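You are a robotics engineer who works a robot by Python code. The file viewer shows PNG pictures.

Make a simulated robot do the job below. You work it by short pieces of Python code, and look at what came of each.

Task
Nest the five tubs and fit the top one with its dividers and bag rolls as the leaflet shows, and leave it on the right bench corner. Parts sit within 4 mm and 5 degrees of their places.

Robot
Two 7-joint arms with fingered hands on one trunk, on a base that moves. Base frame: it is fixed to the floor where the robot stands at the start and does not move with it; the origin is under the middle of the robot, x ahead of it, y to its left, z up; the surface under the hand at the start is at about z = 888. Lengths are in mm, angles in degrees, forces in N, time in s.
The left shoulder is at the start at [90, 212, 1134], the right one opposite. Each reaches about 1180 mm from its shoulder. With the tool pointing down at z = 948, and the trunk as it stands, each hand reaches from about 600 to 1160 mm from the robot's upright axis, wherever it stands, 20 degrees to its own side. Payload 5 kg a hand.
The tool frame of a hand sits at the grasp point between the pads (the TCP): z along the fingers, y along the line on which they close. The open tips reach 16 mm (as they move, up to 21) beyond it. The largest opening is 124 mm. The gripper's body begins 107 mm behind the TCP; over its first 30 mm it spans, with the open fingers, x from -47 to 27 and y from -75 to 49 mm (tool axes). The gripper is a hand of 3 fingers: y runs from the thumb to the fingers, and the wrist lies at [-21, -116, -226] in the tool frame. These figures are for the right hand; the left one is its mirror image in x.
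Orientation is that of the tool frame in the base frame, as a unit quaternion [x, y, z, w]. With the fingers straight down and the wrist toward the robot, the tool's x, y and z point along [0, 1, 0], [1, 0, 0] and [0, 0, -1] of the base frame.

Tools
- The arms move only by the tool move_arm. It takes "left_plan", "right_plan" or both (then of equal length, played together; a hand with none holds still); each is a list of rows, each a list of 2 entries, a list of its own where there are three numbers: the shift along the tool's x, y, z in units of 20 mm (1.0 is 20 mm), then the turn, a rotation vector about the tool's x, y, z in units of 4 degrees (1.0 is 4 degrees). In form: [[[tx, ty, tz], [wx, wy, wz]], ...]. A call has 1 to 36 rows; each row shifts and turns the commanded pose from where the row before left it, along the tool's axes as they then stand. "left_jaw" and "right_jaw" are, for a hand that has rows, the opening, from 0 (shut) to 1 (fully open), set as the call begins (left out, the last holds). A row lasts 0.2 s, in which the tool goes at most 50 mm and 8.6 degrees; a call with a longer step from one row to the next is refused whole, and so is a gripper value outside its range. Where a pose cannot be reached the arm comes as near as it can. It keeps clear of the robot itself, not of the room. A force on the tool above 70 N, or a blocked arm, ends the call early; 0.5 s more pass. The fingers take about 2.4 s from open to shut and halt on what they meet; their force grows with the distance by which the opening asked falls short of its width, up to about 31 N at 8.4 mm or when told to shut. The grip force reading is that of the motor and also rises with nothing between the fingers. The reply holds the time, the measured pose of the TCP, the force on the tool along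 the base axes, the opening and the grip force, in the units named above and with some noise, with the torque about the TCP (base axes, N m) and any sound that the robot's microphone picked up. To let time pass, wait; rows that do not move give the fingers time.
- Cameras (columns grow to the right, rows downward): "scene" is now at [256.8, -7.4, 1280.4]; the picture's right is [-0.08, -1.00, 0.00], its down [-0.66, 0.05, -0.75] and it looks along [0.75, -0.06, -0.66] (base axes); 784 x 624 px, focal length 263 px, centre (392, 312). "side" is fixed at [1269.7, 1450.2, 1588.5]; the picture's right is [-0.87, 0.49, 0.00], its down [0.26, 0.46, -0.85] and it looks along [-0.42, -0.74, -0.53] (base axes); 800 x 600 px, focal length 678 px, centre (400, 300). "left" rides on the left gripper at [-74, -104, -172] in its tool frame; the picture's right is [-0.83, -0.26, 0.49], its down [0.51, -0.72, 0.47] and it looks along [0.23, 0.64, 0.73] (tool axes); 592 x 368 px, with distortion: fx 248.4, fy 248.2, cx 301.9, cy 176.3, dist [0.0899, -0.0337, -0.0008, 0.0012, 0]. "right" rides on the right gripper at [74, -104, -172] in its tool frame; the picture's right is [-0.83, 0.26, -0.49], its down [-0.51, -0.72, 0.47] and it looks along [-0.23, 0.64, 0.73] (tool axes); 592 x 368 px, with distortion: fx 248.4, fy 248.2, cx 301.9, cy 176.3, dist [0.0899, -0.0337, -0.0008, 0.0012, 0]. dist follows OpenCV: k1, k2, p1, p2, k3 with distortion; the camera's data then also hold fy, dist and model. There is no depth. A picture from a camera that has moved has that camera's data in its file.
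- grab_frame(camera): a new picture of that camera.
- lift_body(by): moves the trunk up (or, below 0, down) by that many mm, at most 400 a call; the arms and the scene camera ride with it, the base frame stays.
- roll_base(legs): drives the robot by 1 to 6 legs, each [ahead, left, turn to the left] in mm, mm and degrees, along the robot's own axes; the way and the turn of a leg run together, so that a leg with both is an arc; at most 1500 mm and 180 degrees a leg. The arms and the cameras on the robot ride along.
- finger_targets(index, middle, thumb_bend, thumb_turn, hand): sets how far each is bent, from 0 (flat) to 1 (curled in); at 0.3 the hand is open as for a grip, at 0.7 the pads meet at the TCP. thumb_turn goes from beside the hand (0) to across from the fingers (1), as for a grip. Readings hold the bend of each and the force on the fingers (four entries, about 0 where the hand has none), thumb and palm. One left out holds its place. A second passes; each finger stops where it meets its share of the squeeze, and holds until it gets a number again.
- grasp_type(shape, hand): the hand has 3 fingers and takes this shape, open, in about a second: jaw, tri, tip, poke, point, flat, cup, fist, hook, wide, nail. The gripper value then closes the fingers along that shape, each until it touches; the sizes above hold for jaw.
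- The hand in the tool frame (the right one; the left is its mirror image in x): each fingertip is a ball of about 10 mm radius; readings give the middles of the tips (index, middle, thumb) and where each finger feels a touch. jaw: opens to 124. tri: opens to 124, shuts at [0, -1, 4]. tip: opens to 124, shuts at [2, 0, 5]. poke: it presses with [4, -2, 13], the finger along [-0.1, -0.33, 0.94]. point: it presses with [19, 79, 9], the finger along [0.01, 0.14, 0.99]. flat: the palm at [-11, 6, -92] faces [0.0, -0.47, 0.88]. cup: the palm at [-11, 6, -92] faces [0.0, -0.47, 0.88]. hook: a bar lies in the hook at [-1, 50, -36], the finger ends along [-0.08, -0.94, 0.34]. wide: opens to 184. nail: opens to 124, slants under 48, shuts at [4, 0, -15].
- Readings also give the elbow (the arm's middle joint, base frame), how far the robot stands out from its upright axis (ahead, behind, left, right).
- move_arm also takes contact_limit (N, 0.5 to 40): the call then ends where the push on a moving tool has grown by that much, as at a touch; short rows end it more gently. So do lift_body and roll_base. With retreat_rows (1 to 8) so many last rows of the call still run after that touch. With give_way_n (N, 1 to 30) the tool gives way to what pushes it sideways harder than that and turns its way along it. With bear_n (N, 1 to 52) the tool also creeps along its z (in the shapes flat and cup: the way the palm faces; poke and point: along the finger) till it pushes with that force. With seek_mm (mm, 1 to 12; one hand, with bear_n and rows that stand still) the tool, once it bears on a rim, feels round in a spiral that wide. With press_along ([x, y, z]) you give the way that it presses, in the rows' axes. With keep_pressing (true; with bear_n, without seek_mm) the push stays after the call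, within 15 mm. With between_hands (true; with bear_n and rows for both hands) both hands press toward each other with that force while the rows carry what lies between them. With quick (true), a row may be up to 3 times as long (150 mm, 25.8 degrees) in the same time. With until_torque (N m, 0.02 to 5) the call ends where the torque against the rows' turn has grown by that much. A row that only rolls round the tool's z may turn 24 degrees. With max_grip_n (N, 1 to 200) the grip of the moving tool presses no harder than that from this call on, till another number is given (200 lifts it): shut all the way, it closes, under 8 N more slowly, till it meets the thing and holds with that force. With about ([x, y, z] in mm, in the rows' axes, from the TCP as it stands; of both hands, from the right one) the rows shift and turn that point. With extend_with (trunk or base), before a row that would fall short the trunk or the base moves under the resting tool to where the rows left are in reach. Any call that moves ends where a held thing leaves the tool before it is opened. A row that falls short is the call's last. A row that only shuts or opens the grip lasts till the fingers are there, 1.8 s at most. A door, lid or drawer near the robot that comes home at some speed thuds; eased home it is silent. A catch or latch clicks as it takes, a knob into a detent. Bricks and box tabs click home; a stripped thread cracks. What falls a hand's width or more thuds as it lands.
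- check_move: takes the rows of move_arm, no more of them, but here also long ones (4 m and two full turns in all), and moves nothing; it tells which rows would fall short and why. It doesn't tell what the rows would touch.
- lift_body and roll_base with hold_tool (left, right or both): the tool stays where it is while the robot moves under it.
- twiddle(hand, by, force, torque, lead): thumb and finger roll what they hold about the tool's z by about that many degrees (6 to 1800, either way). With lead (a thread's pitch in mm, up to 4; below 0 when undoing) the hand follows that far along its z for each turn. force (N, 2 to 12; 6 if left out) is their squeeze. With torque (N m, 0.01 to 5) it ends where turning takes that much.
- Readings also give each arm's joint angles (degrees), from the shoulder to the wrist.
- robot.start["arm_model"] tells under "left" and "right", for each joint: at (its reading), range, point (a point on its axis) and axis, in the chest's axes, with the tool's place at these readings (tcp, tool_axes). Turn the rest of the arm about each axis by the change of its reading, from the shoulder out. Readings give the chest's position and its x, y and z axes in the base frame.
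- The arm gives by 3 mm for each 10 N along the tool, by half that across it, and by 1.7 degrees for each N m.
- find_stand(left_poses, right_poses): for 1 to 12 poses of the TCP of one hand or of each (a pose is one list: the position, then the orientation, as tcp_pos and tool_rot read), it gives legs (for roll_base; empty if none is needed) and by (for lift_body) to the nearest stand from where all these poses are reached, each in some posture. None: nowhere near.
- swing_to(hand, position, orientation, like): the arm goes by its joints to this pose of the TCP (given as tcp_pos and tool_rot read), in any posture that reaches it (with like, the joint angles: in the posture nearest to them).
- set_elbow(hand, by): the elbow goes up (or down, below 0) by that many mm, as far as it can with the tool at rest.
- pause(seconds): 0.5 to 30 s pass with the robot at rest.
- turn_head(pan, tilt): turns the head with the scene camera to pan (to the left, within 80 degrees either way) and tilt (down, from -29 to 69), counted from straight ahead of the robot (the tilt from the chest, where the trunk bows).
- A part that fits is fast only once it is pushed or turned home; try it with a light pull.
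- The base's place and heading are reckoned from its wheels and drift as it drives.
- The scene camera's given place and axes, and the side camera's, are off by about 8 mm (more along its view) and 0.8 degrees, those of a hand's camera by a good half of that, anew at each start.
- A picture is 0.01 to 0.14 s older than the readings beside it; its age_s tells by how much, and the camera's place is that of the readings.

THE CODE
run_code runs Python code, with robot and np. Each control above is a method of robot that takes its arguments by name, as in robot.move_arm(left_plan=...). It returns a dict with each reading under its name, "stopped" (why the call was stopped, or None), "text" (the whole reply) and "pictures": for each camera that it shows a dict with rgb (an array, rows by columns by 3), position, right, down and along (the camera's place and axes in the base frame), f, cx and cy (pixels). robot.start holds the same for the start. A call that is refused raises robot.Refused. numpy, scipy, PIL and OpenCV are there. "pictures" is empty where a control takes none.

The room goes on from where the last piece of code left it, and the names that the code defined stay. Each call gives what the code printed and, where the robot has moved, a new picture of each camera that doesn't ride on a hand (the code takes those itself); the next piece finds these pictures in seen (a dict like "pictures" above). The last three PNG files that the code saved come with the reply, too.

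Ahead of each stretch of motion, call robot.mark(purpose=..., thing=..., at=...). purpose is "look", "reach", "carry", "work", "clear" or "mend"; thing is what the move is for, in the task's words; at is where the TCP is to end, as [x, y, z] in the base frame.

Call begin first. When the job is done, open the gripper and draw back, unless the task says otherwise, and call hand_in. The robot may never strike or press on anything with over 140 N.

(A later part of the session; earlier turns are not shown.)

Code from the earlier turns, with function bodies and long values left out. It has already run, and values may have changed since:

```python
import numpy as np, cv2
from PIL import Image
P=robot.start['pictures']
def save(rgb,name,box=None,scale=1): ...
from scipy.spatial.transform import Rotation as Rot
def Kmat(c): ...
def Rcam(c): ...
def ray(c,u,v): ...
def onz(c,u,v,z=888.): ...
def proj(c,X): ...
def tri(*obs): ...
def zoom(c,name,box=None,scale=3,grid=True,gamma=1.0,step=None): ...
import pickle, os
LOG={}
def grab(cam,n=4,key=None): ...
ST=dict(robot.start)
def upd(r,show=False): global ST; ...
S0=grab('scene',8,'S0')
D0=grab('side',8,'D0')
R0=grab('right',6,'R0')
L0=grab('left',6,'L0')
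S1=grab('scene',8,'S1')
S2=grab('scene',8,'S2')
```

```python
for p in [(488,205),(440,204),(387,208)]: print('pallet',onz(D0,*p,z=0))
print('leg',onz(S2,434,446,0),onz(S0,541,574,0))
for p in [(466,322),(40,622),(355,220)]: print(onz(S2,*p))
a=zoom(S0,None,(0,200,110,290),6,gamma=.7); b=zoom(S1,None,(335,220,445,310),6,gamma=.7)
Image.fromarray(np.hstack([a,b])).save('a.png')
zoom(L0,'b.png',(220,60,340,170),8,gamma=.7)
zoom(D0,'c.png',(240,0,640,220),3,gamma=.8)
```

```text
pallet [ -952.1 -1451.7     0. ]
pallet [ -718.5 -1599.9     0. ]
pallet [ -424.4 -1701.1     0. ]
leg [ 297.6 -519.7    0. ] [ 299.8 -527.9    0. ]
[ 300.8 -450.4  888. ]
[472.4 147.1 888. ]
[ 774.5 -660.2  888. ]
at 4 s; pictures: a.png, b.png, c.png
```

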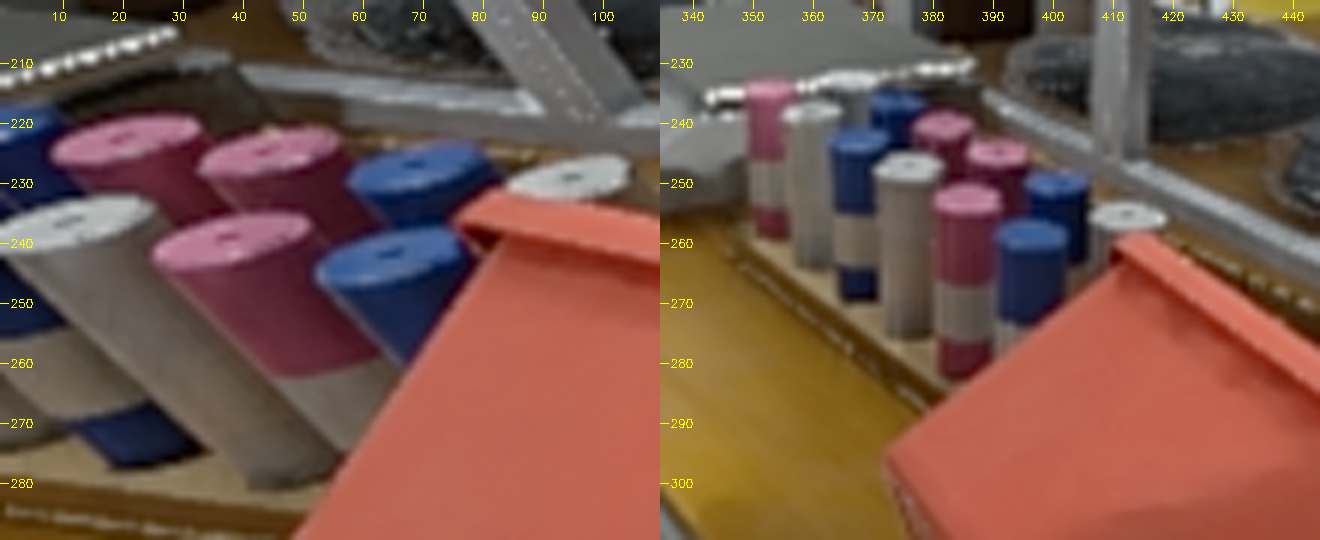

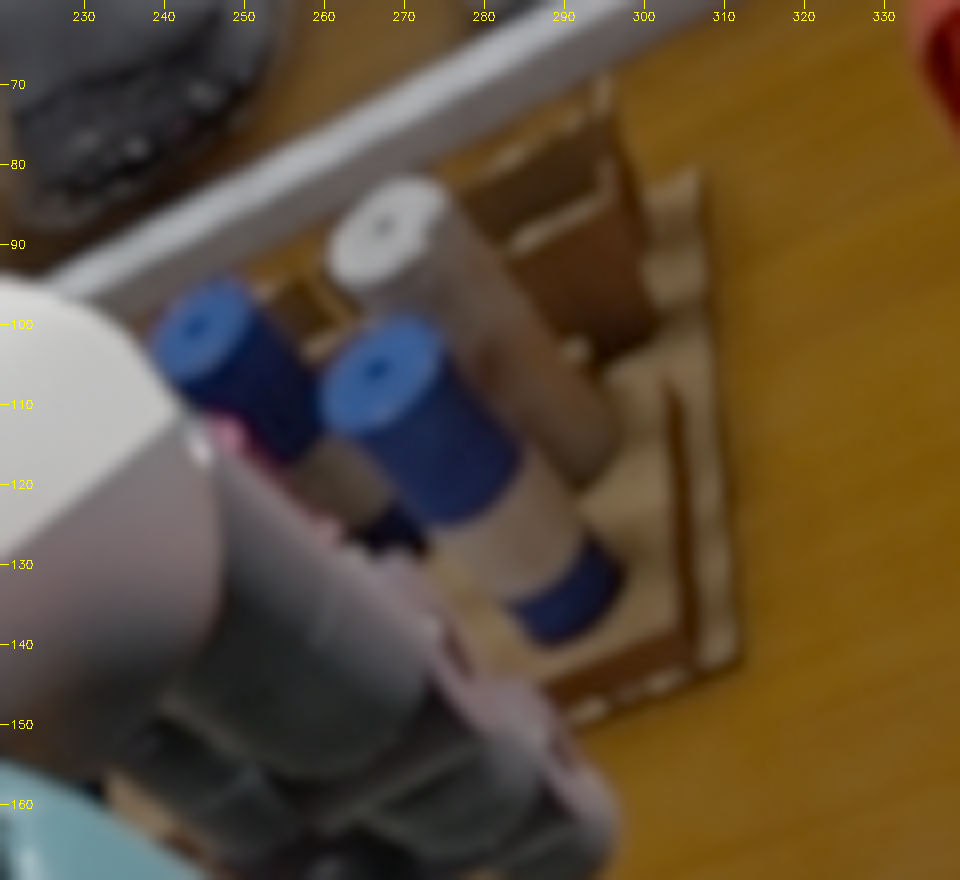

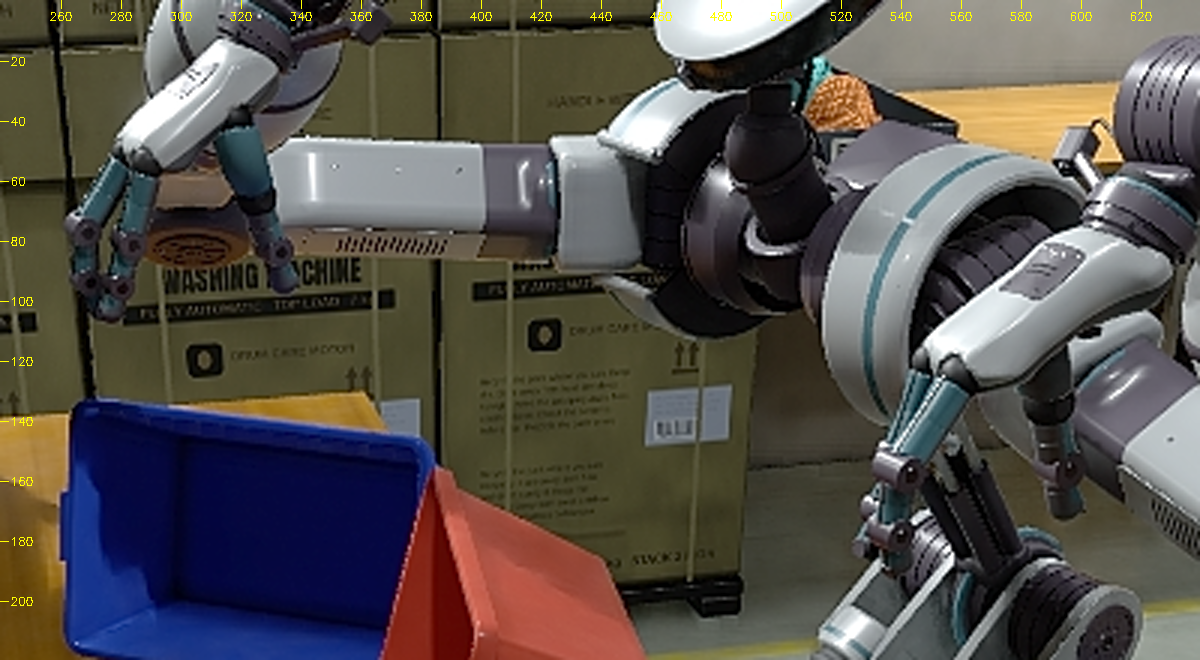

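```python
from scipy.optimize import least_squares
CAL={k:np.zeros(6) for k in('scene','side','left','right')}
SIG={'scene':[.8,.8,.8,6,6,10],'side':[.8,.8,.8,6,6,10],'left':[.45,.45,.45,3.5,3.5,5],'right':[.45,.45,.45,3.5,3.5,5]}
def cc(c,cal=None):
    e=(cal or CAL)[c['cam']]; R=Rcam(c); U,_,Vt=np.linalg.svd(R); R=U@Vt
    R2=R@Rot.from_rotvec(np.radians(e[:3])).as_matrix()
    d=dict(c); d['position']=np.array(c['position'])+R@e[3:]; d['right'],d['down'],d['along']=R2.T
    return d
def pose(h,st=None):
    st=st or ST
    return np.array(st[h+'_tcp_pos'],float),Rot.from_quat(st[h+'_tool_rot']).as_matrix()
def tips(h,st=None):
    st=st or ST
    p,R=pose(h,st); return p+np.array(st[h+'_fingertips'])@R.T
PT={'F1':{'D0':(390.75,296.25),'S0':(65,242),'S1':(396.5,258.3),'L0':(266.75,105.75)},
'F2':{'D0':(402.25,319.25),'S0':(38,239.3),'S1':(385.7,252.5)},
'F3':{'D0':(415,344.75),'S0':(11,236.3),'S1':(375.8,247.2)},
'F4':{'D0':(429.25,373.75),'S1':(367.7,242.5)},'F5':{'D0':(445.5,406.5),'S1':(359.8,238)},'F6':{'D0':(463.75,443.75),'S1':(353.2,234.2)},
'B1':{'D0':(353,301.5),'S0':(94.7,229),'S1':(412.3,255.2),'L0':(267.4,87.9)},
'B2':{'D0':(362.75,324.75),'S0':(69.8,227),'S1':(400.8,249.7),'L0':(244,100.4)},
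'B3':{'D0':(373,351.25),'S0':(44.5,224.8),'S1':(390.8,244.7)},'B4':{'D0':(384.75,381),'S0':(20.3,222.8),'S1':(381.8,240)}}
for k,o in PT.items():
    X,e=tri(*[(LOG[v],*uv) for v,uv in o.items()]); print(k,X,e)
def over(c,name,pts=(),lines=(),box=None,scale=3,gamma=.7,col=(0,255,0)):
    im=zoom(c,None,box,scale,gamma=gamma); x0,y0=(box or (0,0))[:2]
    f=lambda X:((proj(c,X)-[x0,y0]+.5)*scale*16).astype(np.int32)
    for X in pts:
        if (np.array(X)-c['position'])@c['along']>0: cv2.circle(im,tuple(int(t) for t in f(X)[0]),3*16,col,1,cv2.LINE_AA,4)
    for L in lines:
        L=np.array(L,float); L=np.vstack([np.linspace(L[i],L[i+1],8) for i in range(len(L)-1)])
        q=(L-c['position'])@Rcam(c); ok=(q[:,2]>20)&(np.hypot(q[:,0],q[:,1])<q[:,2]*(1.6 if 'dist' in c else 5))
        if ok.sum()>1: cv2.polylines(im,[f(L[ok])],False,col,1,cv2.LINE_AA,4)
    if name: Image.fromarray(im).save(name)
    return im
T=np.vstack([tips('left'),tips('right')])
a=over(D0,None,T,box=(250,50,350,120),scale=6);b=over(D0,None,T,box=(515,130,615,200),scale=6)
c=over(S0,None,T,box=(310,130,410,200),scale=6);d=over(S1,None,T,box=(225,205,325,275),scale=6)
Image.fromarray(np.vstack([np.hstack([a,b]),np.hstack([c,d])])).save('a.png')
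zoom(S1,'b.png',(470,300,784,510),4,gamma=.6)
zoom(R0,'c.png',(0,160,340,368),4,gamma=.7)
```

```text
F1 [ 824.3  635.6 1025.2] [array([ 1.3, -1.3]), array([1.6, 0.3]), array([0.8, 0.6]), array([-1.6,  0.5])]
F2 [ 844.3  707.9 1026. ] [array([1.4, 0.4]), array([ 0.1, -0.4]), array([0.4, 0. ])]
F3 [ 861.4  776.3 1027.1] [array([2. , 0.4]), array([ 0.1, -0.2]), array([ 0.6, -0. ])]
F4 [ 879.7  843.4 1027.9] [array([1.6, 0.3]), array([ 0.5, -0.1])]
F5 [ 897.3  911.8 1029.5] [array([2.1, 0.3]), array([ 0.6, -0. ])]
F6 [ 915.   978.2 1030.1] [array([2. , 0.2]), array([ 0.6, -0. ])]
B1 [ 884.6  620.5 1025.6] [array([ 1. , -1.3]), array([1.2, 0.8]), array([0.9, 0.5]), array([-1.7,  0.4])]
B2 [ 901.6  688.  1026. ] [array([ 1. , -1.2]), array([0.5, 0.5]), array([1. , 0.5]), array([-1.5,  0.5])]
B3 [ 921.6  760.4 1027.1] [array([1.3, 0.5]), array([-0.4, -0.3]), array([0.5, 0.1])]
B4 [ 939.1  828.2 1028. ] [array([1.6, 0.5]), array([-0.4, -0.7]), array([0.5, 0.3])]
at 4 s; pictures: a.png, b.png, c.png
```

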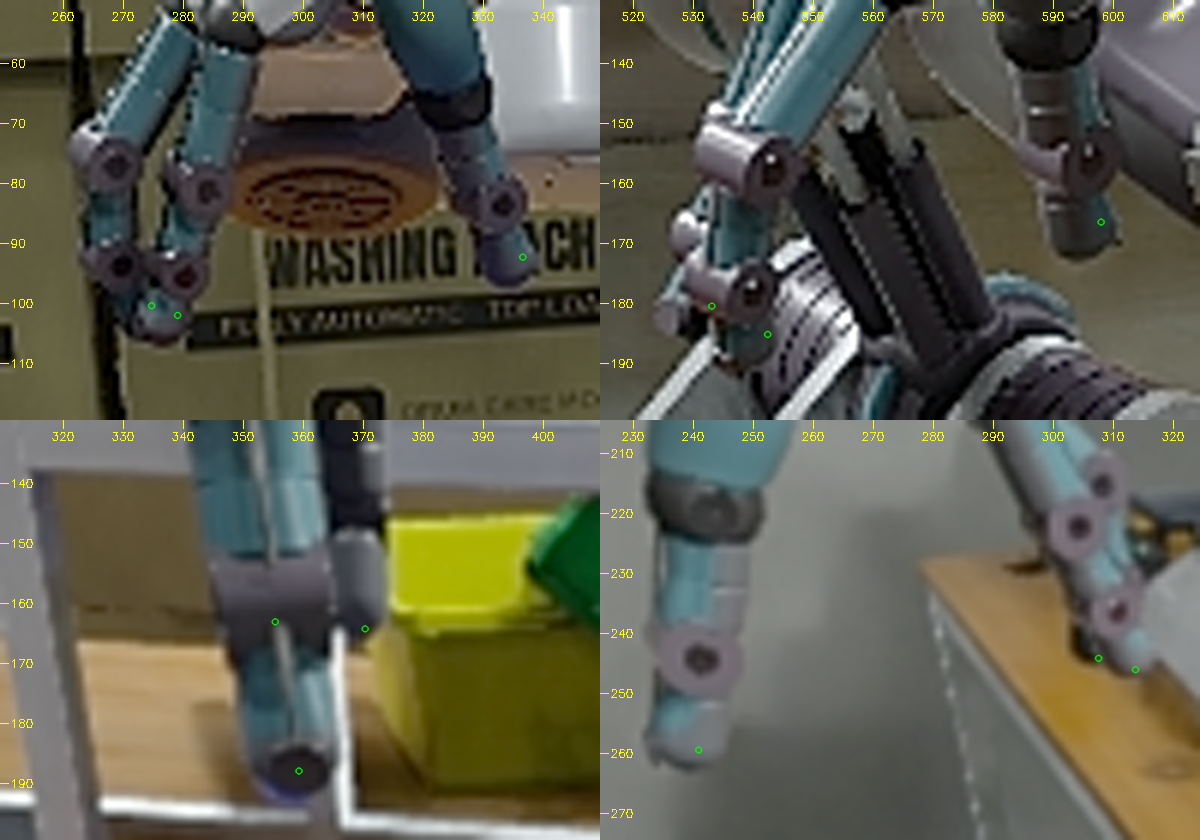

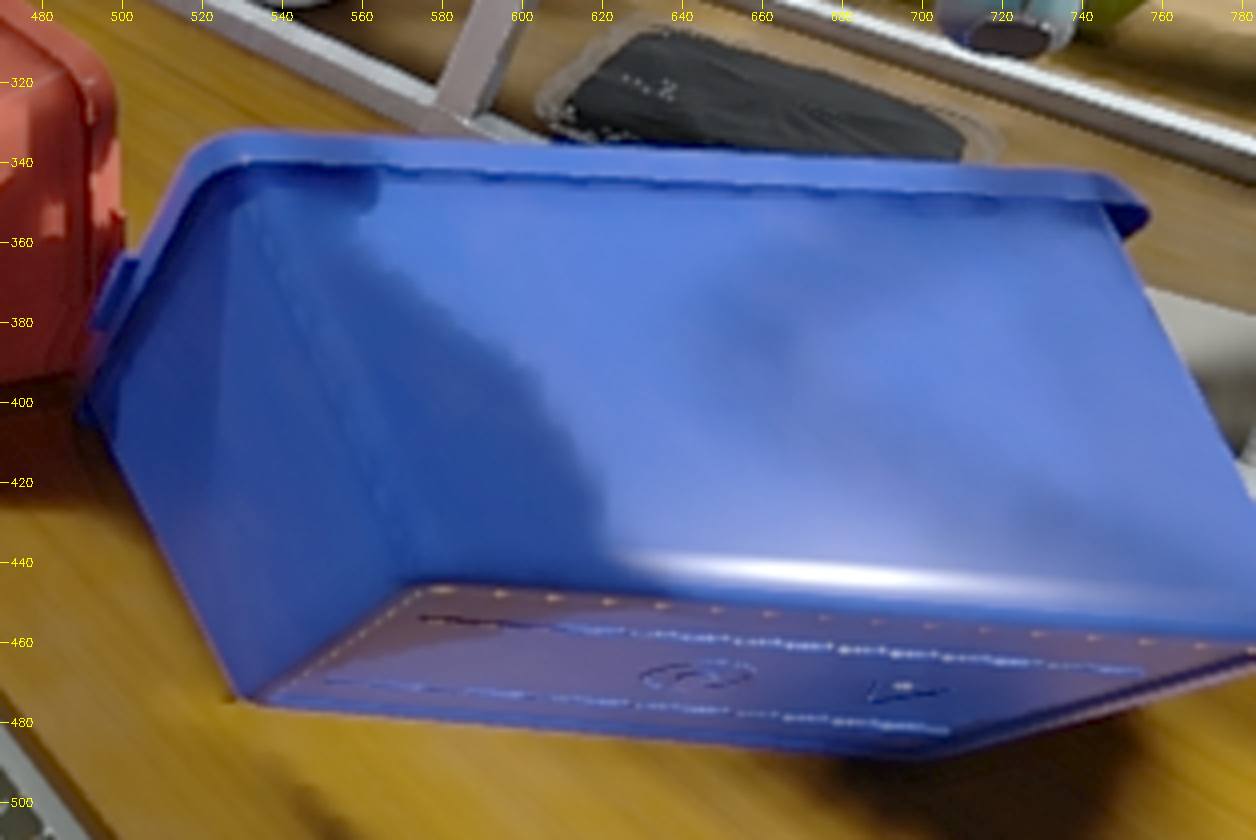

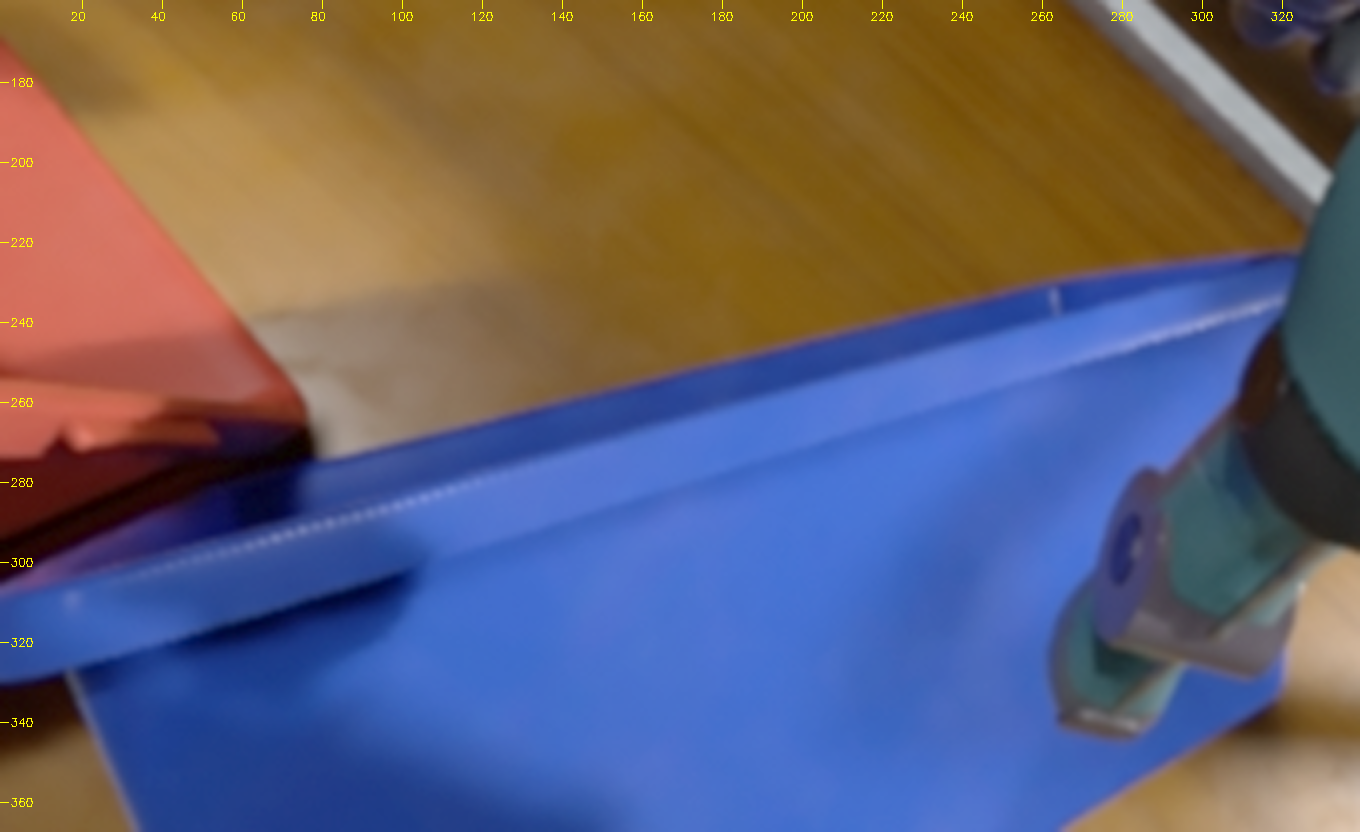

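```python
from scipy.spatial import ConvexHull
from scipy.ndimage import map_coordinates, gaussian_filter1d
def ring(a,b,r,z,n=4):
    out=[]
    for k,(sx,sy) in enumerate([(1,1),(-1,1),(-1,-1),(1,-1)]):
        t=np.linspace(0,np.pi/2,n)+k*np.pi/2
        out.append(np.c_[sx*(a-r)+r*np.cos(t),sy*(b-r)+r*np.sin(t),np.full(n,z)])
    return np.vstack(out)
def tubV(d):
    a0,b0,a1,b1,H,fl,sk,r=d
    body=np.vstack([ring(a0-2,b0-2,r-2,0),ring(a0+.3,b0+.3,r,3),ring(a1,b1,r,H)])
    rim=np.vstack([ring(a1+fl,b1+fl,r+fl,H-sk),ring(a1+fl,b1+fl,r+fl,H-1),ring(a1+fl-1,b1+fl-1,r+fl-1,H)])
    return [body,rim]
def T6(p): return np.array(p[:3],float),Rot.from_rotvec(p[3:6]).as_matrix()
def xf(V,t,R): return V@R.T+t
HUE={'blue':(105,128),'red':(-5,9),'magenta':(138,172),'green':(55,85),'yellow':(24,42),'pink':(155,178)}
def iscol(rgb,col,smin=90):
    hsv=cv2.cvtColor(np.clip(rgb,0,255).astype(np.uint8).reshape(-1,1,3),cv2.COLOR_RGB2HSV)[:,0].astype(float)
    lo,hi=HUE[col]; h=(hsv[:,0]-lo)%180
    return (h<=hi-lo)&(hsv[:,1]>smin)&(hsv[:,2]>12)
def samp(img,uv):
    return np.stack([map_coordinates(img[...,k],[uv[...,1],uv[...,0]],order=1,mode='nearest') for k in range(img.shape[2])],-1)
def sil_samples(c,parts,step=5):
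    # returns list of (part,i,j,t), outward normals
    Ns=[];Hs=[]
    for V in parts:
        q=(V-c['position'])@Rcam(c); n=q[:,:2]/np.maximum(q[:,2:],10); Ns.append(n); Hs.append(ConvexHull(n))
    out=[];off=np.cumsum([0]+[len(V) for V in parts])
    for k,(V,n,h) in enumerate(zip(parts,Ns,Hs)):
        vs=h.vertices
        for i,j in zip(vs,np.roll(vs,-1)):
            L=np.linalg.norm(n[i]-n[j])*c['f']; m=int(min(L/step+np.random.rand(),80))
            for t in (np.arange(m)+.5)/max(m,1):
                X=V[i]*(1-t)+V[j]*t; q=(X-c['position'])@Rcam(c)
                if q[2]<20: continue
                p=q[:2]/q[2]
                if np.hypot(*p)>(1.45 if 'dist' in c else 3): continue
                if any((hh.equations[:,:2]@p+hh.equations[:,2]).max()<2/c['f'] for kk,hh in enumerate(Hs) if kk!=k): continue
                out.append((off[k]+i,off[k]+j,t))
    return np.array(out).reshape(-1,3)
def spts(V,S): 
    i=S[:,0].astype(int);j=S[:,1].astype(int);t=S[:,2:3]; return V[i]*(1-t)+V[j]*t
def find_edges(c,V,S,rng=4,col=None,thr=4,outnot=True,mask=None):
    X=spts(V,S); D=V[S[:,1].astype(int)]-V[S[:,0].astype(int)]; D/=np.linalg.norm(D,axis=1,keepdims=True)+1e-9
    u=proj(c,X); t=proj(c,X+D*.5)-u; t/=np.linalg.norm(t,axis=1,keepdims=True)+1e-9; n=np.c_[t[:,1],-t[:,0]]
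    img=c['rgb'].astype(np.float32); Hh,W=img.shape[:2]
    s=np.arange(-rng-2,rng+2.01,.25)
    prof=np.mean([samp(img,u[:,None]+n[:,None]*s[None,:,None]+t[:,None]*k) for k in(-1,0,1)],0)
    g=np.linalg.norm(gaussian_filter1d(prof,2,axis=1,order=1),axis=2)*4
    g[:,:8]=0;g[:,-8:]=0
    sc=g*np.exp(-.5*(s/(rng*.9))**2)
    if col:
        ic=iscol(prof,col).reshape(prof.shape[:2]); ins=np.roll(ic,8,1); outs=np.roll(ic,-10,1)
        sc=sc*(ins&(~outs if outnot else True))
    pk=(g>=np.roll(g,1,1))&(g>=np.roll(g,-1,1)); pk[:,:9]=False; pk[:,-9:]=False; sc=sc*pk
    k=sc.argmax(1); ar=np.arange(len(k)); k=np.clip(k,1,len(s)-2)
    den=g[ar,k-1]-2*g[ar,k]+g[ar,k+1]; dl=np.where(den<0,.5*(g[ar,k-1]-g[ar,k+1])/np.minimum(den,-1e-6),0)
    e=u+n*(s[k]+dl*.25)[:,None]
    ok=(sc[ar,k]>thr)&(e[:,0]>3)&(e[:,0]<W-4)&(e[:,1]>3)&(e[:,1]<Hh-4)
    if mask is not None: ok&=~mask[np.clip(e[:,1].round().astype(int),0,Hh-1),np.clip(e[:,0].round().astype(int),0,W-1)]
    return S[ok],e[ok],n[ok]
def tublines(d,t,R):
    a0,b0,a1,b1,H,fl,sk,r=d
    cl=lambda V:xf(np.vstack([V,V[:1]]),t,R)
    B=ring(a0,b0,r,0,3);W=ring(a1,b1,r,H,3)
    return [cl(ring(a0,b0,r,0)),cl(ring(a1+fl,b1+fl,r+fl,H)),cl(ring(a1+fl,b1+fl,r+fl,H-sk))]+[xf(np.array([B[i],W[i]]),t,R) for i in(1,4,7,10)]
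s0=cc(S0);d0=cc(D0)
print('blue base',onz(s0,331,373),onz(s0,420,311),'rim',onz(d0,261,217),onz(s0,272,343))
print(tri((s0,404,211),(d0,265,133)),tri((s0,253,268),(d0,383,147)),tri((s0,331,335),(cc(S1),574,446)))
print('red base',onz(s0,215,383),onz(d0,441,292),'rim',onz(d0,373,302),onz(d0,364,236))
print(tri((s0,78,234),(d0,400,208)),tri((s0,222,262),(d0,386,156)),tri((s0,37,309),(d0,459,231)),tri((s0,152,340),(d0,441,186)))
```

```text
blue base [546.1  78.7 888. ] [ 700.6 -107.2  888. ] rim [817.6 -44.  888. ] [628.1 202.8 888. ]
(array([ 776.3,  -72.7, 1085.5]), [array([-0.4,  1. ]), array([-0.4, -0.8])]) (array([ 584.1,  158.9, 1086.5]), [array([-0.1,  0.1]), array([-0.1, -0. ])]) (array([ 503.5,   53.7, 1027. ]), [array([0. , 0.7]), array([ 0.4, -0.8])])
red base [541.3 277.  888. ] [624.7 475.2 888. ] rim [761.  441.9 888. ] [645.  173.8 888. ]
(array([ 716.4,  478.7, 1090.4]), [array([ 2.6, -1.7]), array([2.3, 0.8])]) (array([ 604.6,  209.1, 1085.5]), [array([-0.4,  0.6]), array([-0.4, -0.3])]) (array([ 598.5,  494.7, 1025.2]), [array([ 2.8, -1.1]), array([1.6, 0. ])]) (array([ 513.5,  287.7, 1026. ]), [array([-1.7,  1.2]), array([-1. , -0.2])])
at 4 s; pictures: none, as the robot has not moved
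```

```python
def lying(d,x,y,yaw):
    # tub on its long side (its -Y wall down); yaw = heading of the opening
    a0,b0,a1,b1,H,fl,sk,r=d
    th=np.arctan2(b1+fl-b0,H-sk-2)
    ax=np.array([np.cos(yaw),np.sin(yaw),0]); Z=ax*np.cos(th)+np.array([0,0,np.sin(th)]); Y=-ax*np.sin(th)+np.array([0,0,np.cos(th)]); X=np.cross(Y,Z)
    R=np.c_[X,Y,Z]; V=np.vstack(tubV(d))@R.T
    return np.array([x,y,-V[:,2].min()]),R
CK=['scene','side','left','right']
def unpack(p):
    cal={k:p[15+6*i:21+6*i] for i,k in enumerate(CK)}
    d=p[:8]; zb=p[14]; tb={}
    for k,q in (('blue',p[8:11]),('red',p[11:14])):
        t,R=lying(d,*q); tb[k]=(t+[0,0,zb],R)
    return d,tb,zb,cal,p[39:].reshape(-1,3)
p=np.r_[122,73,142,92,125,8,12,14, 605,-25,np.radians(39), 565,385,np.radians(-22),888,np.zeros(24),np.concatenate([tri(*[(LOG[v],*uv) for v,uv in o.items()])[0] for o in PT.values()])]
T0={h:tips(h,robot.start) for h in('left','right')}
TIPOBS=[('D0',T0['right'][2],(333.6,92.3)),('D0',T0['right'][0],(276.3,102)),('D0',T0['left'][2],(595.3,166.5)),('D0',T0['left'][1],(539.3,184.5)),('S0',T0['right'][2],(358.2,186)),('S1',T0['left'][2],(239,257.5)),('S1',T0['left'][0],(312.7,243.5))]
VIEWS={'blue':['S0','S1','S2','D0','R0'],'red':['S0','S1','D0','R0','L0']}
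for it,rng in enumerate([16,12,8,5,3,2,2]):
    d,tb,zb,cal,XP=unpack(p); obs=[]
    for k in tb:
        parts=[xf(V,*tb[k]) for V in tubV(d)]
        for v in VIEWS[k]:
            c=cc(LOG[v],cal); S=sil_samples(c,parts)
            if len(S): obs.append((k,v,*find_edges(c,np.vstack(parts),S,rng,k)))
    def res(p):
        d,tb,zb,cal,XP=unpack(p); V0=np.vstack(tubV(d)); C={v:cc(LOG[v],cal) for v in LOG}; o=[]
        for k,v,S,e,n in obs:
            if len(S): o.append(((proj(C[v],spts(xf(V0,*tb[k]),S))-e)*n).sum(1)/.6)
        for X,ob in zip(XP,PT.values()):
            for v,uv in ob.items(): o.append((proj(C[v],X)[0]-uv)/.35)
        o.append((XP[:,2]-XP[:,2].mean())/.3)
        for v,X,uv in TIPOBS: o.append((proj(C[v],X)[0]-uv)/.8)
        for k in CK: o.append(cal[k]/SIG[k]*(1 if it>2 else 10))
        o.append([(zb-888)/1.]); o.append((d-[122,73,142,92,125,8,12,14])/[10,10,10,10,15,2,3,4]*(1 if it>1 else 3))
        return np.concatenate(o)
    sol=least_squares(res,p,loss='soft_l1',f_scale=1,x_scale='jac',max_nfev=12); p=sol.x
    print(it,p[:15].round(2).tolist(),np.median(np.abs(sol.fun)))
d,tb,zb,cal,XP=unpack(p); print({k:v.round(2).tolist() for k,v in cal.items()}); print(XP)
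Ls=tublines(d,*tb['blue'])+tublines(d,*tb['red'])
over(cc(S0,cal),'a.png',lines=Ls,box=(20,190,460,400));over(cc(D0,cal),'b.png',lines=Ls,box=(240,120,480,310),scale=5)
```

```text
0 [122.54, 72.3, 146.07, 95.82, 133.76, 5.92, 14.45, 14.14, 599.91, -22.58, 0.7, 564.99, 381.22, -0.41, 888.92] 0.6222415311412932
1 [121.49, 70.47, 146.08, 96.87, 134.7, 4.47, 13.57, 11.78, 597.74, -22.57, 0.71, 563.83, 380.62, -0.41, 889.77] 0.4179153876637467
2 [121.26, 70.25, 146.39, 96.1, 134.48, 4.9, 13.84, 11.76, 597.15, -22.86, 0.71, 563.13, 380.41, -0.41, 890.92] 0.39676864074701046
3 [121.73, 70.43, 147.16, 96.38, 134.85, 4.69, 14.56, 12.33, 598.34, -22.08, 0.71, 563.27, 380.97, -0.4, 889.54] 0.2936062542571662
4 [121.54, 69.9, 147.14, 96.42, 135.85, 4.28, 15.65, 11.36, 598.35, -22.29, 0.71, 563.05, 381.2, -0.4, 889.76] 0.28438060324828845
5 [121.65, 69.56, 147.41, 96.0, 135.86, 4.76, 14.68, 11.08, 598.8, -22.76, 0.71, 563.16, 381.79, -0.41, 890.05] 0.26183206049712493
6 [121.81, 69.89, 147.59, 96.08, 135.29, 4.97, 14.22, 12.2, 598.55, -22.53, 0.71, 562.78, 381.36, -0.41, 889.86] 0.2709711793985854
{'scene': [-0.52, -0.05, -0.18, 1.39, -1.47, 3.49], 'side': [0.32, 0.0, 0.12, 4.66, 7.14, 0.03], 'left': [-0.37, 0.26, -0.2, -2.49, -0.08, 4.47], 'right': [-0.21, -0.23, -0.7, -0.36, 0.89, 1.99]}
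[[ 821.1  634.8 1020.4]
 [ 838.4  702.6 1020.3]
 [ 856.   771.1 1020.5]
 [ 873.8  838.7 1020.4]
 [ 891.4  906.6 1020.4]
 [ 909.2  973.8 1020.4]
 [ 881.1  619.6 1020.4]
 [ 897.9  686.8 1020.4]
 [ 915.8  754.7 1020.3]
 [ 933.5  822.7 1020.3]]
at 4 s; pictures: a.png, b.png
```

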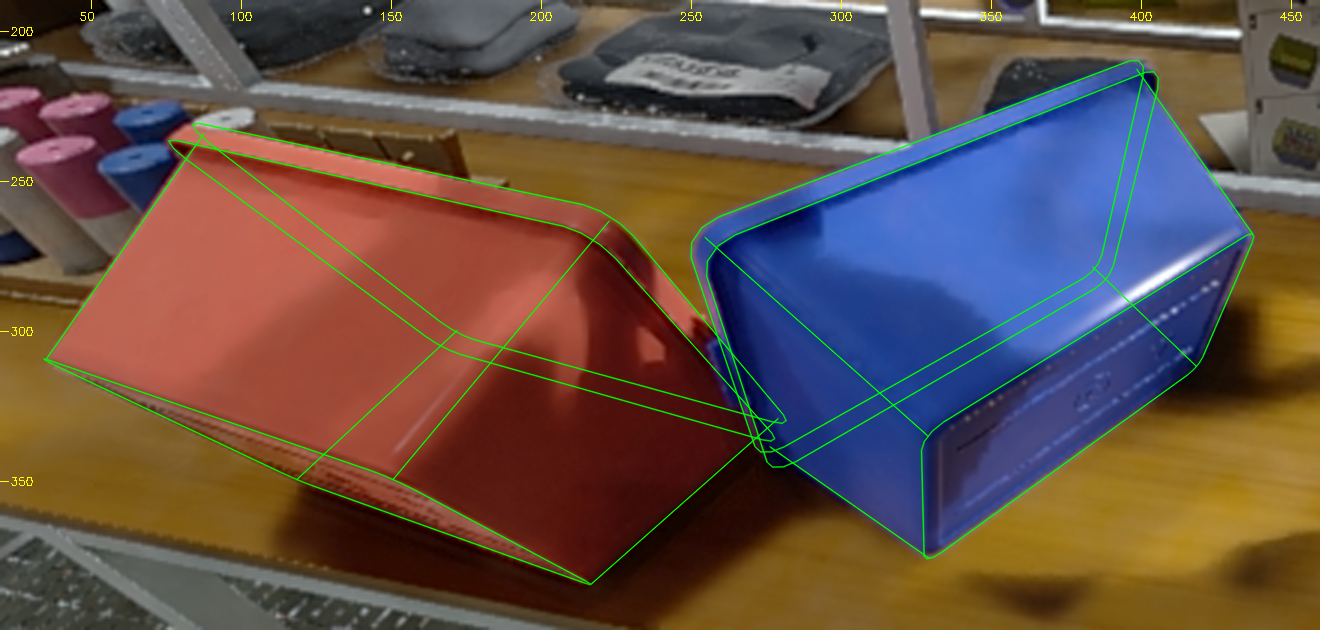

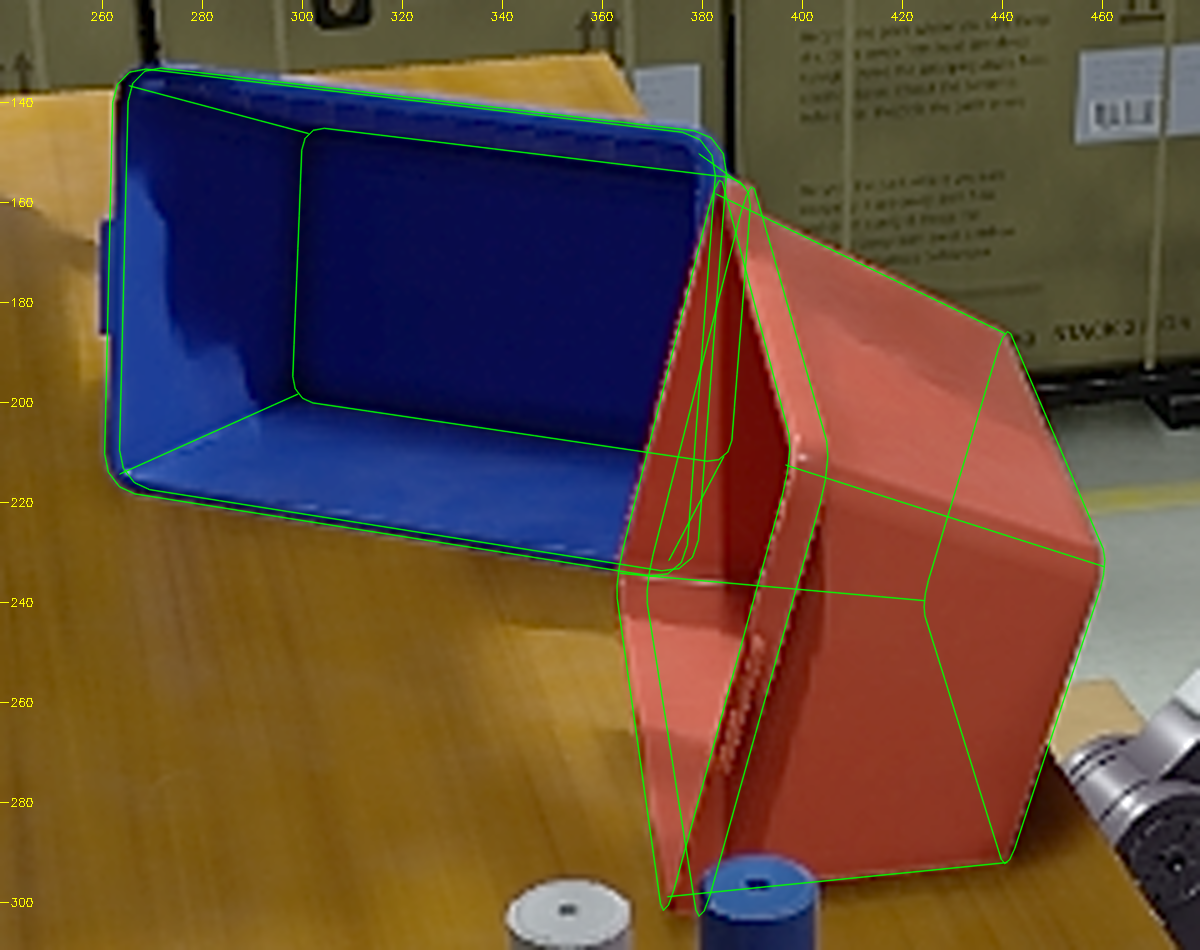

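```python
CAL.update({k:v.copy() for k,v in cal.items()}); TD=d.copy(); TUB=dict(tb); ZB=zb
s0,s1,s2,d0=[cc(c) for c in(S0,S1,S2,D0)]
for c,p_ in [(s0,(0,358)),(s0,(400,437)),(s0,(783,512)),(s2,(466,322)),(s2,(40,622)),(d0,(362,131)),(d0,(205,142)),(d0,(650,598)),(s0,(632,277)),(s1,(278,228)),(s0,(395,191)),(s0,(275,181)),(s0,(548,179)),(s0,(330,166))]: print(p_,onz(c,*p_,z=ZB))
AM=robot.start['arm_model']
def rotm(a,t):
    K=np.array([[0,-a[2],a[1]],[a[2],0,-a[0]],[-a[1],a[0],0]]); return np.eye(3)+np.sin(t)*K+(1-np.cos(t))*K@K
ARM={h:dict(at=np.array(m['at']),rg=np.array(m['range']),P=np.array(m['point']),A=np.array(m['axis'])/np.linalg.norm(m['axis'],axis=1,keepdims=True),tcp=np.array(m['tcp']),R=Rot.from_matrix(np.array(m['tool_axes']).T).as_matrix()) for h,m in AM.items()}
def chest(st=None):
    st=st or ST; return np.array(st['chest position'],float),Rot.from_matrix(np.array(st['chest axes']).T).as_matrix()
def fk(h,q,ch=None):
    m=ARM[h]; t,R=ch or chest(); t=t.copy(); Ps=[];As=[]
    for i in range(7):
        Ps.append(t+R@m['P'][i]); As.append(R@m['A'][i])
        Q=rotm(m['A'][i],np.radians(q[i]-m['at'][i])); t=t+R@(m['P'][i]-Q@m['P'][i]); R=R@Q
    return t+R@m['tcp'],R@m['R'],np.array(Ps),np.array(As)
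def rv(R): return Rot.from_matrix(R).as_rotvec()
def ik(h,p,R,q0,ch=None,iters=60,center=0.0,mg=1):
    q=np.array(q0,float); rg=ARM[h]['rg']; ch=ch or chest(); lo=rg[:,0]+mg; hi=rg[:,1]-mg
    for it in range(iters):
        t,Rr,Ps,As=fk(h,q,ch); e=np.r_[(p-t)/300,rv(R@Rr.T)]
        if np.abs(e).max()<5e-4 and (center==0 or it>25): break
        J=np.vstack([np.cross(As,t-Ps).T/300,As.T]); free=np.ones(7,bool)
        u=(q-rg.mean(1))/(rg[:,1]-rg[:,0])*2; z=-center*u**5 if it<iters-10 else np.zeros(7)
        for k in range(3):
            Jf=J*free; Ji=Jf.T@np.linalg.inv(Jf@Jf.T+1e-3*np.eye(6)); dq=np.degrees(Ji@e+(np.eye(7)-Ji@Jf)@(z*free))
            bad=free&(((q<=lo+1e-6)&(dq<0))|((q>=hi-1e-6)&(dq>0)))
            if not bad.any(): break
            free&=~bad
        dq*=min(1,15/(np.abs(dq).max()+1e-9)); q=np.clip(q+dq,lo,hi)
    t,Rr,Ps,As=fk(h,q,ch)
    return q,np.linalg.norm(p-t),np.degrees(np.linalg.norm(rv(R@Rr.T)))
for h in('left','right'):
    t,R,Ps,As=fk(h,ST[h+'_joint angles']); print(h,t,Ps)
def rimgrasp(t,R,alpha=28,depth=24.5,side=1,x=0,d=None):
    a0,b0,a1,b1,H,fl,sk,r=TD
    X,Y,Z=R.T*np.array([[side],[side],[1]]); a=np.radians(alpha)
    z=-Z*np.cos(a)-Y*np.sin(a); y=-Y*np.cos(a)+Z*np.sin(a); Rt=np.c_[np.cross(y,z),y,z]
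    zz=H-depth; P=t+Z*zz+Y*(b0+(b1-b0)*zz/H-1)+X*x
    return P-z*4.5,Rt
def quat(R): return Rot.from_matrix(R).as_quat().round(5).tolist()
for h,k in(('right','blue'),('left','red')):
    for al in(11,20,28):
        g,Rg=rimgrasp(*TUB[k],alpha=al)
        q,e1,e2=ik(h,g,Rg,ST[h+'_joint angles'],center=.3); print(h,al,g,q,round(e1,1),round(e2,1),fk(h,q)[2][[3,5]].round(0).tolist())
gB=rimgrasp(*TUB['blue']);gR=rimgrasp(*TUB['red'])
print(robot.find_stand(left_poses=[list(gR[0])+quat(gR[1])],right_poses=[list(gB[0])+quat(gB[1])]))
```

```text
(0, 358) [622.1 690.5 889.9]
(400, 437) [422.1 -34.1 889.9]
(783, 512) [ 298.5 -484.8  889.9]
(466, 322) [ 298.9 -445.2  889.9]
(40, 622) [467.9 144.7 889.9]
(362, 131) [ 286.6 -535.6  889.9]
(205, 142) [ 771.5 -682.3  889.9]
(650, 598) [ 782.5 1174.7  889.9]
(632, 277) [ 783.6 -681.6  889.9]
(278, 228) [ 967.  1881.3  889.9]
(395, 191) [1523.1 -122.5  889.9]
(275, 181) [1721.2  464.1  889.9]
(548, 179) [1656.5 -924.1  889.9]
(330, 166) [2002.7  218.5  889.9]
left [ 439.   591.9 1145.4] [[  89.8  127.8 1134.6]
 [  89.8  211.6 1134.6]
 [  78.   347.4 1089.6]
 [  72.   675.  1011.5]
 [ 158.   678.8 1129.2]
 [ 323.4  613.1 1371. ]
 [ 356.5  613.1 1327. ]]
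right [ 693.5    4.6 1180.7] [[  89.8 -128.1 1134.6]
 [  89.8 -211.8 1134.6]
 [ 220.5 -271.2 1136. ]
 [ 537.4 -382.6 1160. ]
 [ 574.  -269.  1243.6]
 [ 577.7  -16.6 1406.3]
 [ 610.9  -16.6 1362.4]]
right 11 [ 665.6   35.  1074.4] [ 143.3    8.2 -103.3   70.7  121.  -112.8   20.7] 0.0 0.0 [[544.0, -246.0, 1286.0], [796.0, 118.0, 1277.0]]
right 20 [ 665.4   34.7 1075. ] [ 142.6   12.7  -98.1   77.1  116.  -107.4   23.7] 0.0 0.0 [[540.0, -282.0, 1283.0], [770.0, 96.0, 1299.0]]
right 28 [ 665.1   34.5 1075.5] [ 141.5   16.6  -93.6   82.9  111.3 -102.9   26.4] 0.0 0.0 [[537.0, -314.0, 1275.0], [745.0, 75.0, 1314.0]]
left 11 [ 644.   346.5 1074.4] [ -18.   139.3   46.9   85.8  123.5 -105.1    7.9] 0.1 0.0 [[403.0, 503.0, 1351.0], [793.0, 306.0, 1276.0]]
left 20 [ 643.6  346.6 1075. ] [-15.3 135.1  48.5  90.3 121.  -99.    9.5] 0.0 0.0 [[376.0, 530.0, 1351.0], [762.0, 319.0, 1299.0]]
left 28 [ 643.3  346.8 1075.5] [-12.8 131.2  49.5  94.6 118.6 -93.5  11. ] 0.0 0.0 [[350.0, 554.0, 1348.0], [732.0, 332.0, 1313.0]]
{'stopped': None, 'text': 'legs: []\nby: 0.0', 'legs': [], 'by': 0.0, 'pictures': {}}
at 4 s; pictures: scene, side
```

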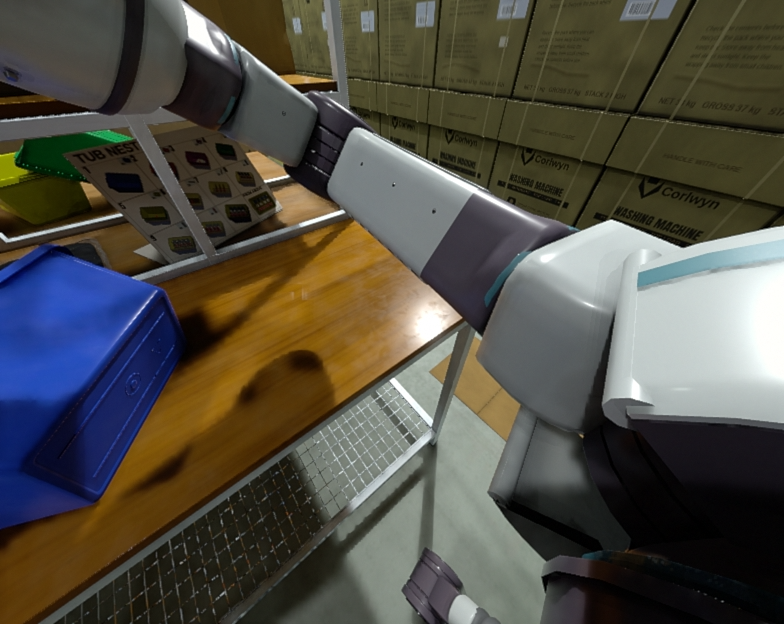

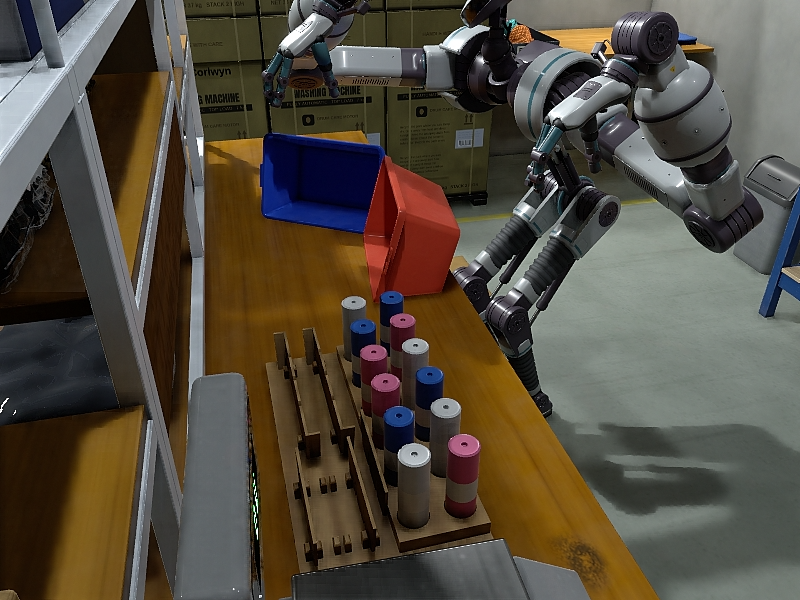

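```python
BA=np.radians(-15.7); EV=np.array([np.cos(BA),np.sin(BA),0]); EU=np.array([-np.sin(BA),np.cos(BA),0]); EZ=np.array([0,0,1.]); BO=np.array([285.,-535.,0])
def B(v,u,z=0): return BO+EV*v+EU*u+EZ*z
def toB(X): X=np.array(X)-BO; return np.stack([X@EV,X@EU,X[...,2]],-1)
def st(keys=None):
    o=[]
    for h in('left','right'):
        o.append(f"{h}: p={ST[h+'_tcp_pos']} F={ST[h+'_wrist_force']} M={ST[h+'_moment']} w={ST[h+'_grip_width']} g={ST[h+'_grip_force']} ff={ST[h+'_finger forces']} q={ST[h+'_joint angles']}")
    o.append(f"t={ST['clock']} base={ST['robot x, y, heading']} chest={ST['chest position']} pitch={np.degrees(np.arcsin(-ST['chest axes'][0][2])):.1f} travel={ST['trunk travel left (down, up)']} out={ST['stands out']}")
    print('\n'.join(o))
robot.mark(purpose='reach',thing='blue tub and red tub',at=ST['right_tcp_pos'])
r=upd(robot.lift_body(by=200,hold_tool='both')); st()
r=upd(robot.turn_head(pan=10,tilt=42))
S3=grab('scene',6,'S3')
over(cc(S3),'a.png',lines=tublines(TD,*TUB['blue'])+tublines(TD,*TUB['red']),box=(100,180,560,420))
```

```text
left: p=[439.9, 592.3, 1143.5] F=[0.1, 0.0, -0.4] M=[0.03, 0.01, -0.03] w=123.7 g=0.0 ff=[0.1, 0.1, 0.0, 0.0, 0.1, 0.0] q=[3.1, 51.8, 49.1, 124.1, 66.6, -97.8, 3.1]
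right: p=[693.3, 5.8, 1177.5] F=[-0.1, -0.9, 0.7] M=[0.03, 0.0, -0.01] w=123.7 g=0.1 ff=[0.1, 0.0, 0.0, 0.0, 0.1, 0.0] q=[95.2, 30.3, -69.9, 111.1, 50.5, -97.0, 71.0]
t=7.4 base=[-1.3, -0.1, -0.1] chest=[17.1, 0.4, 1345.7] pitch=15.4 travel=[-525.0, 38.0] out=[790.0, 260.0, 700.0, 509.0]
at 9 s; pictures: scene, side, a.png
```

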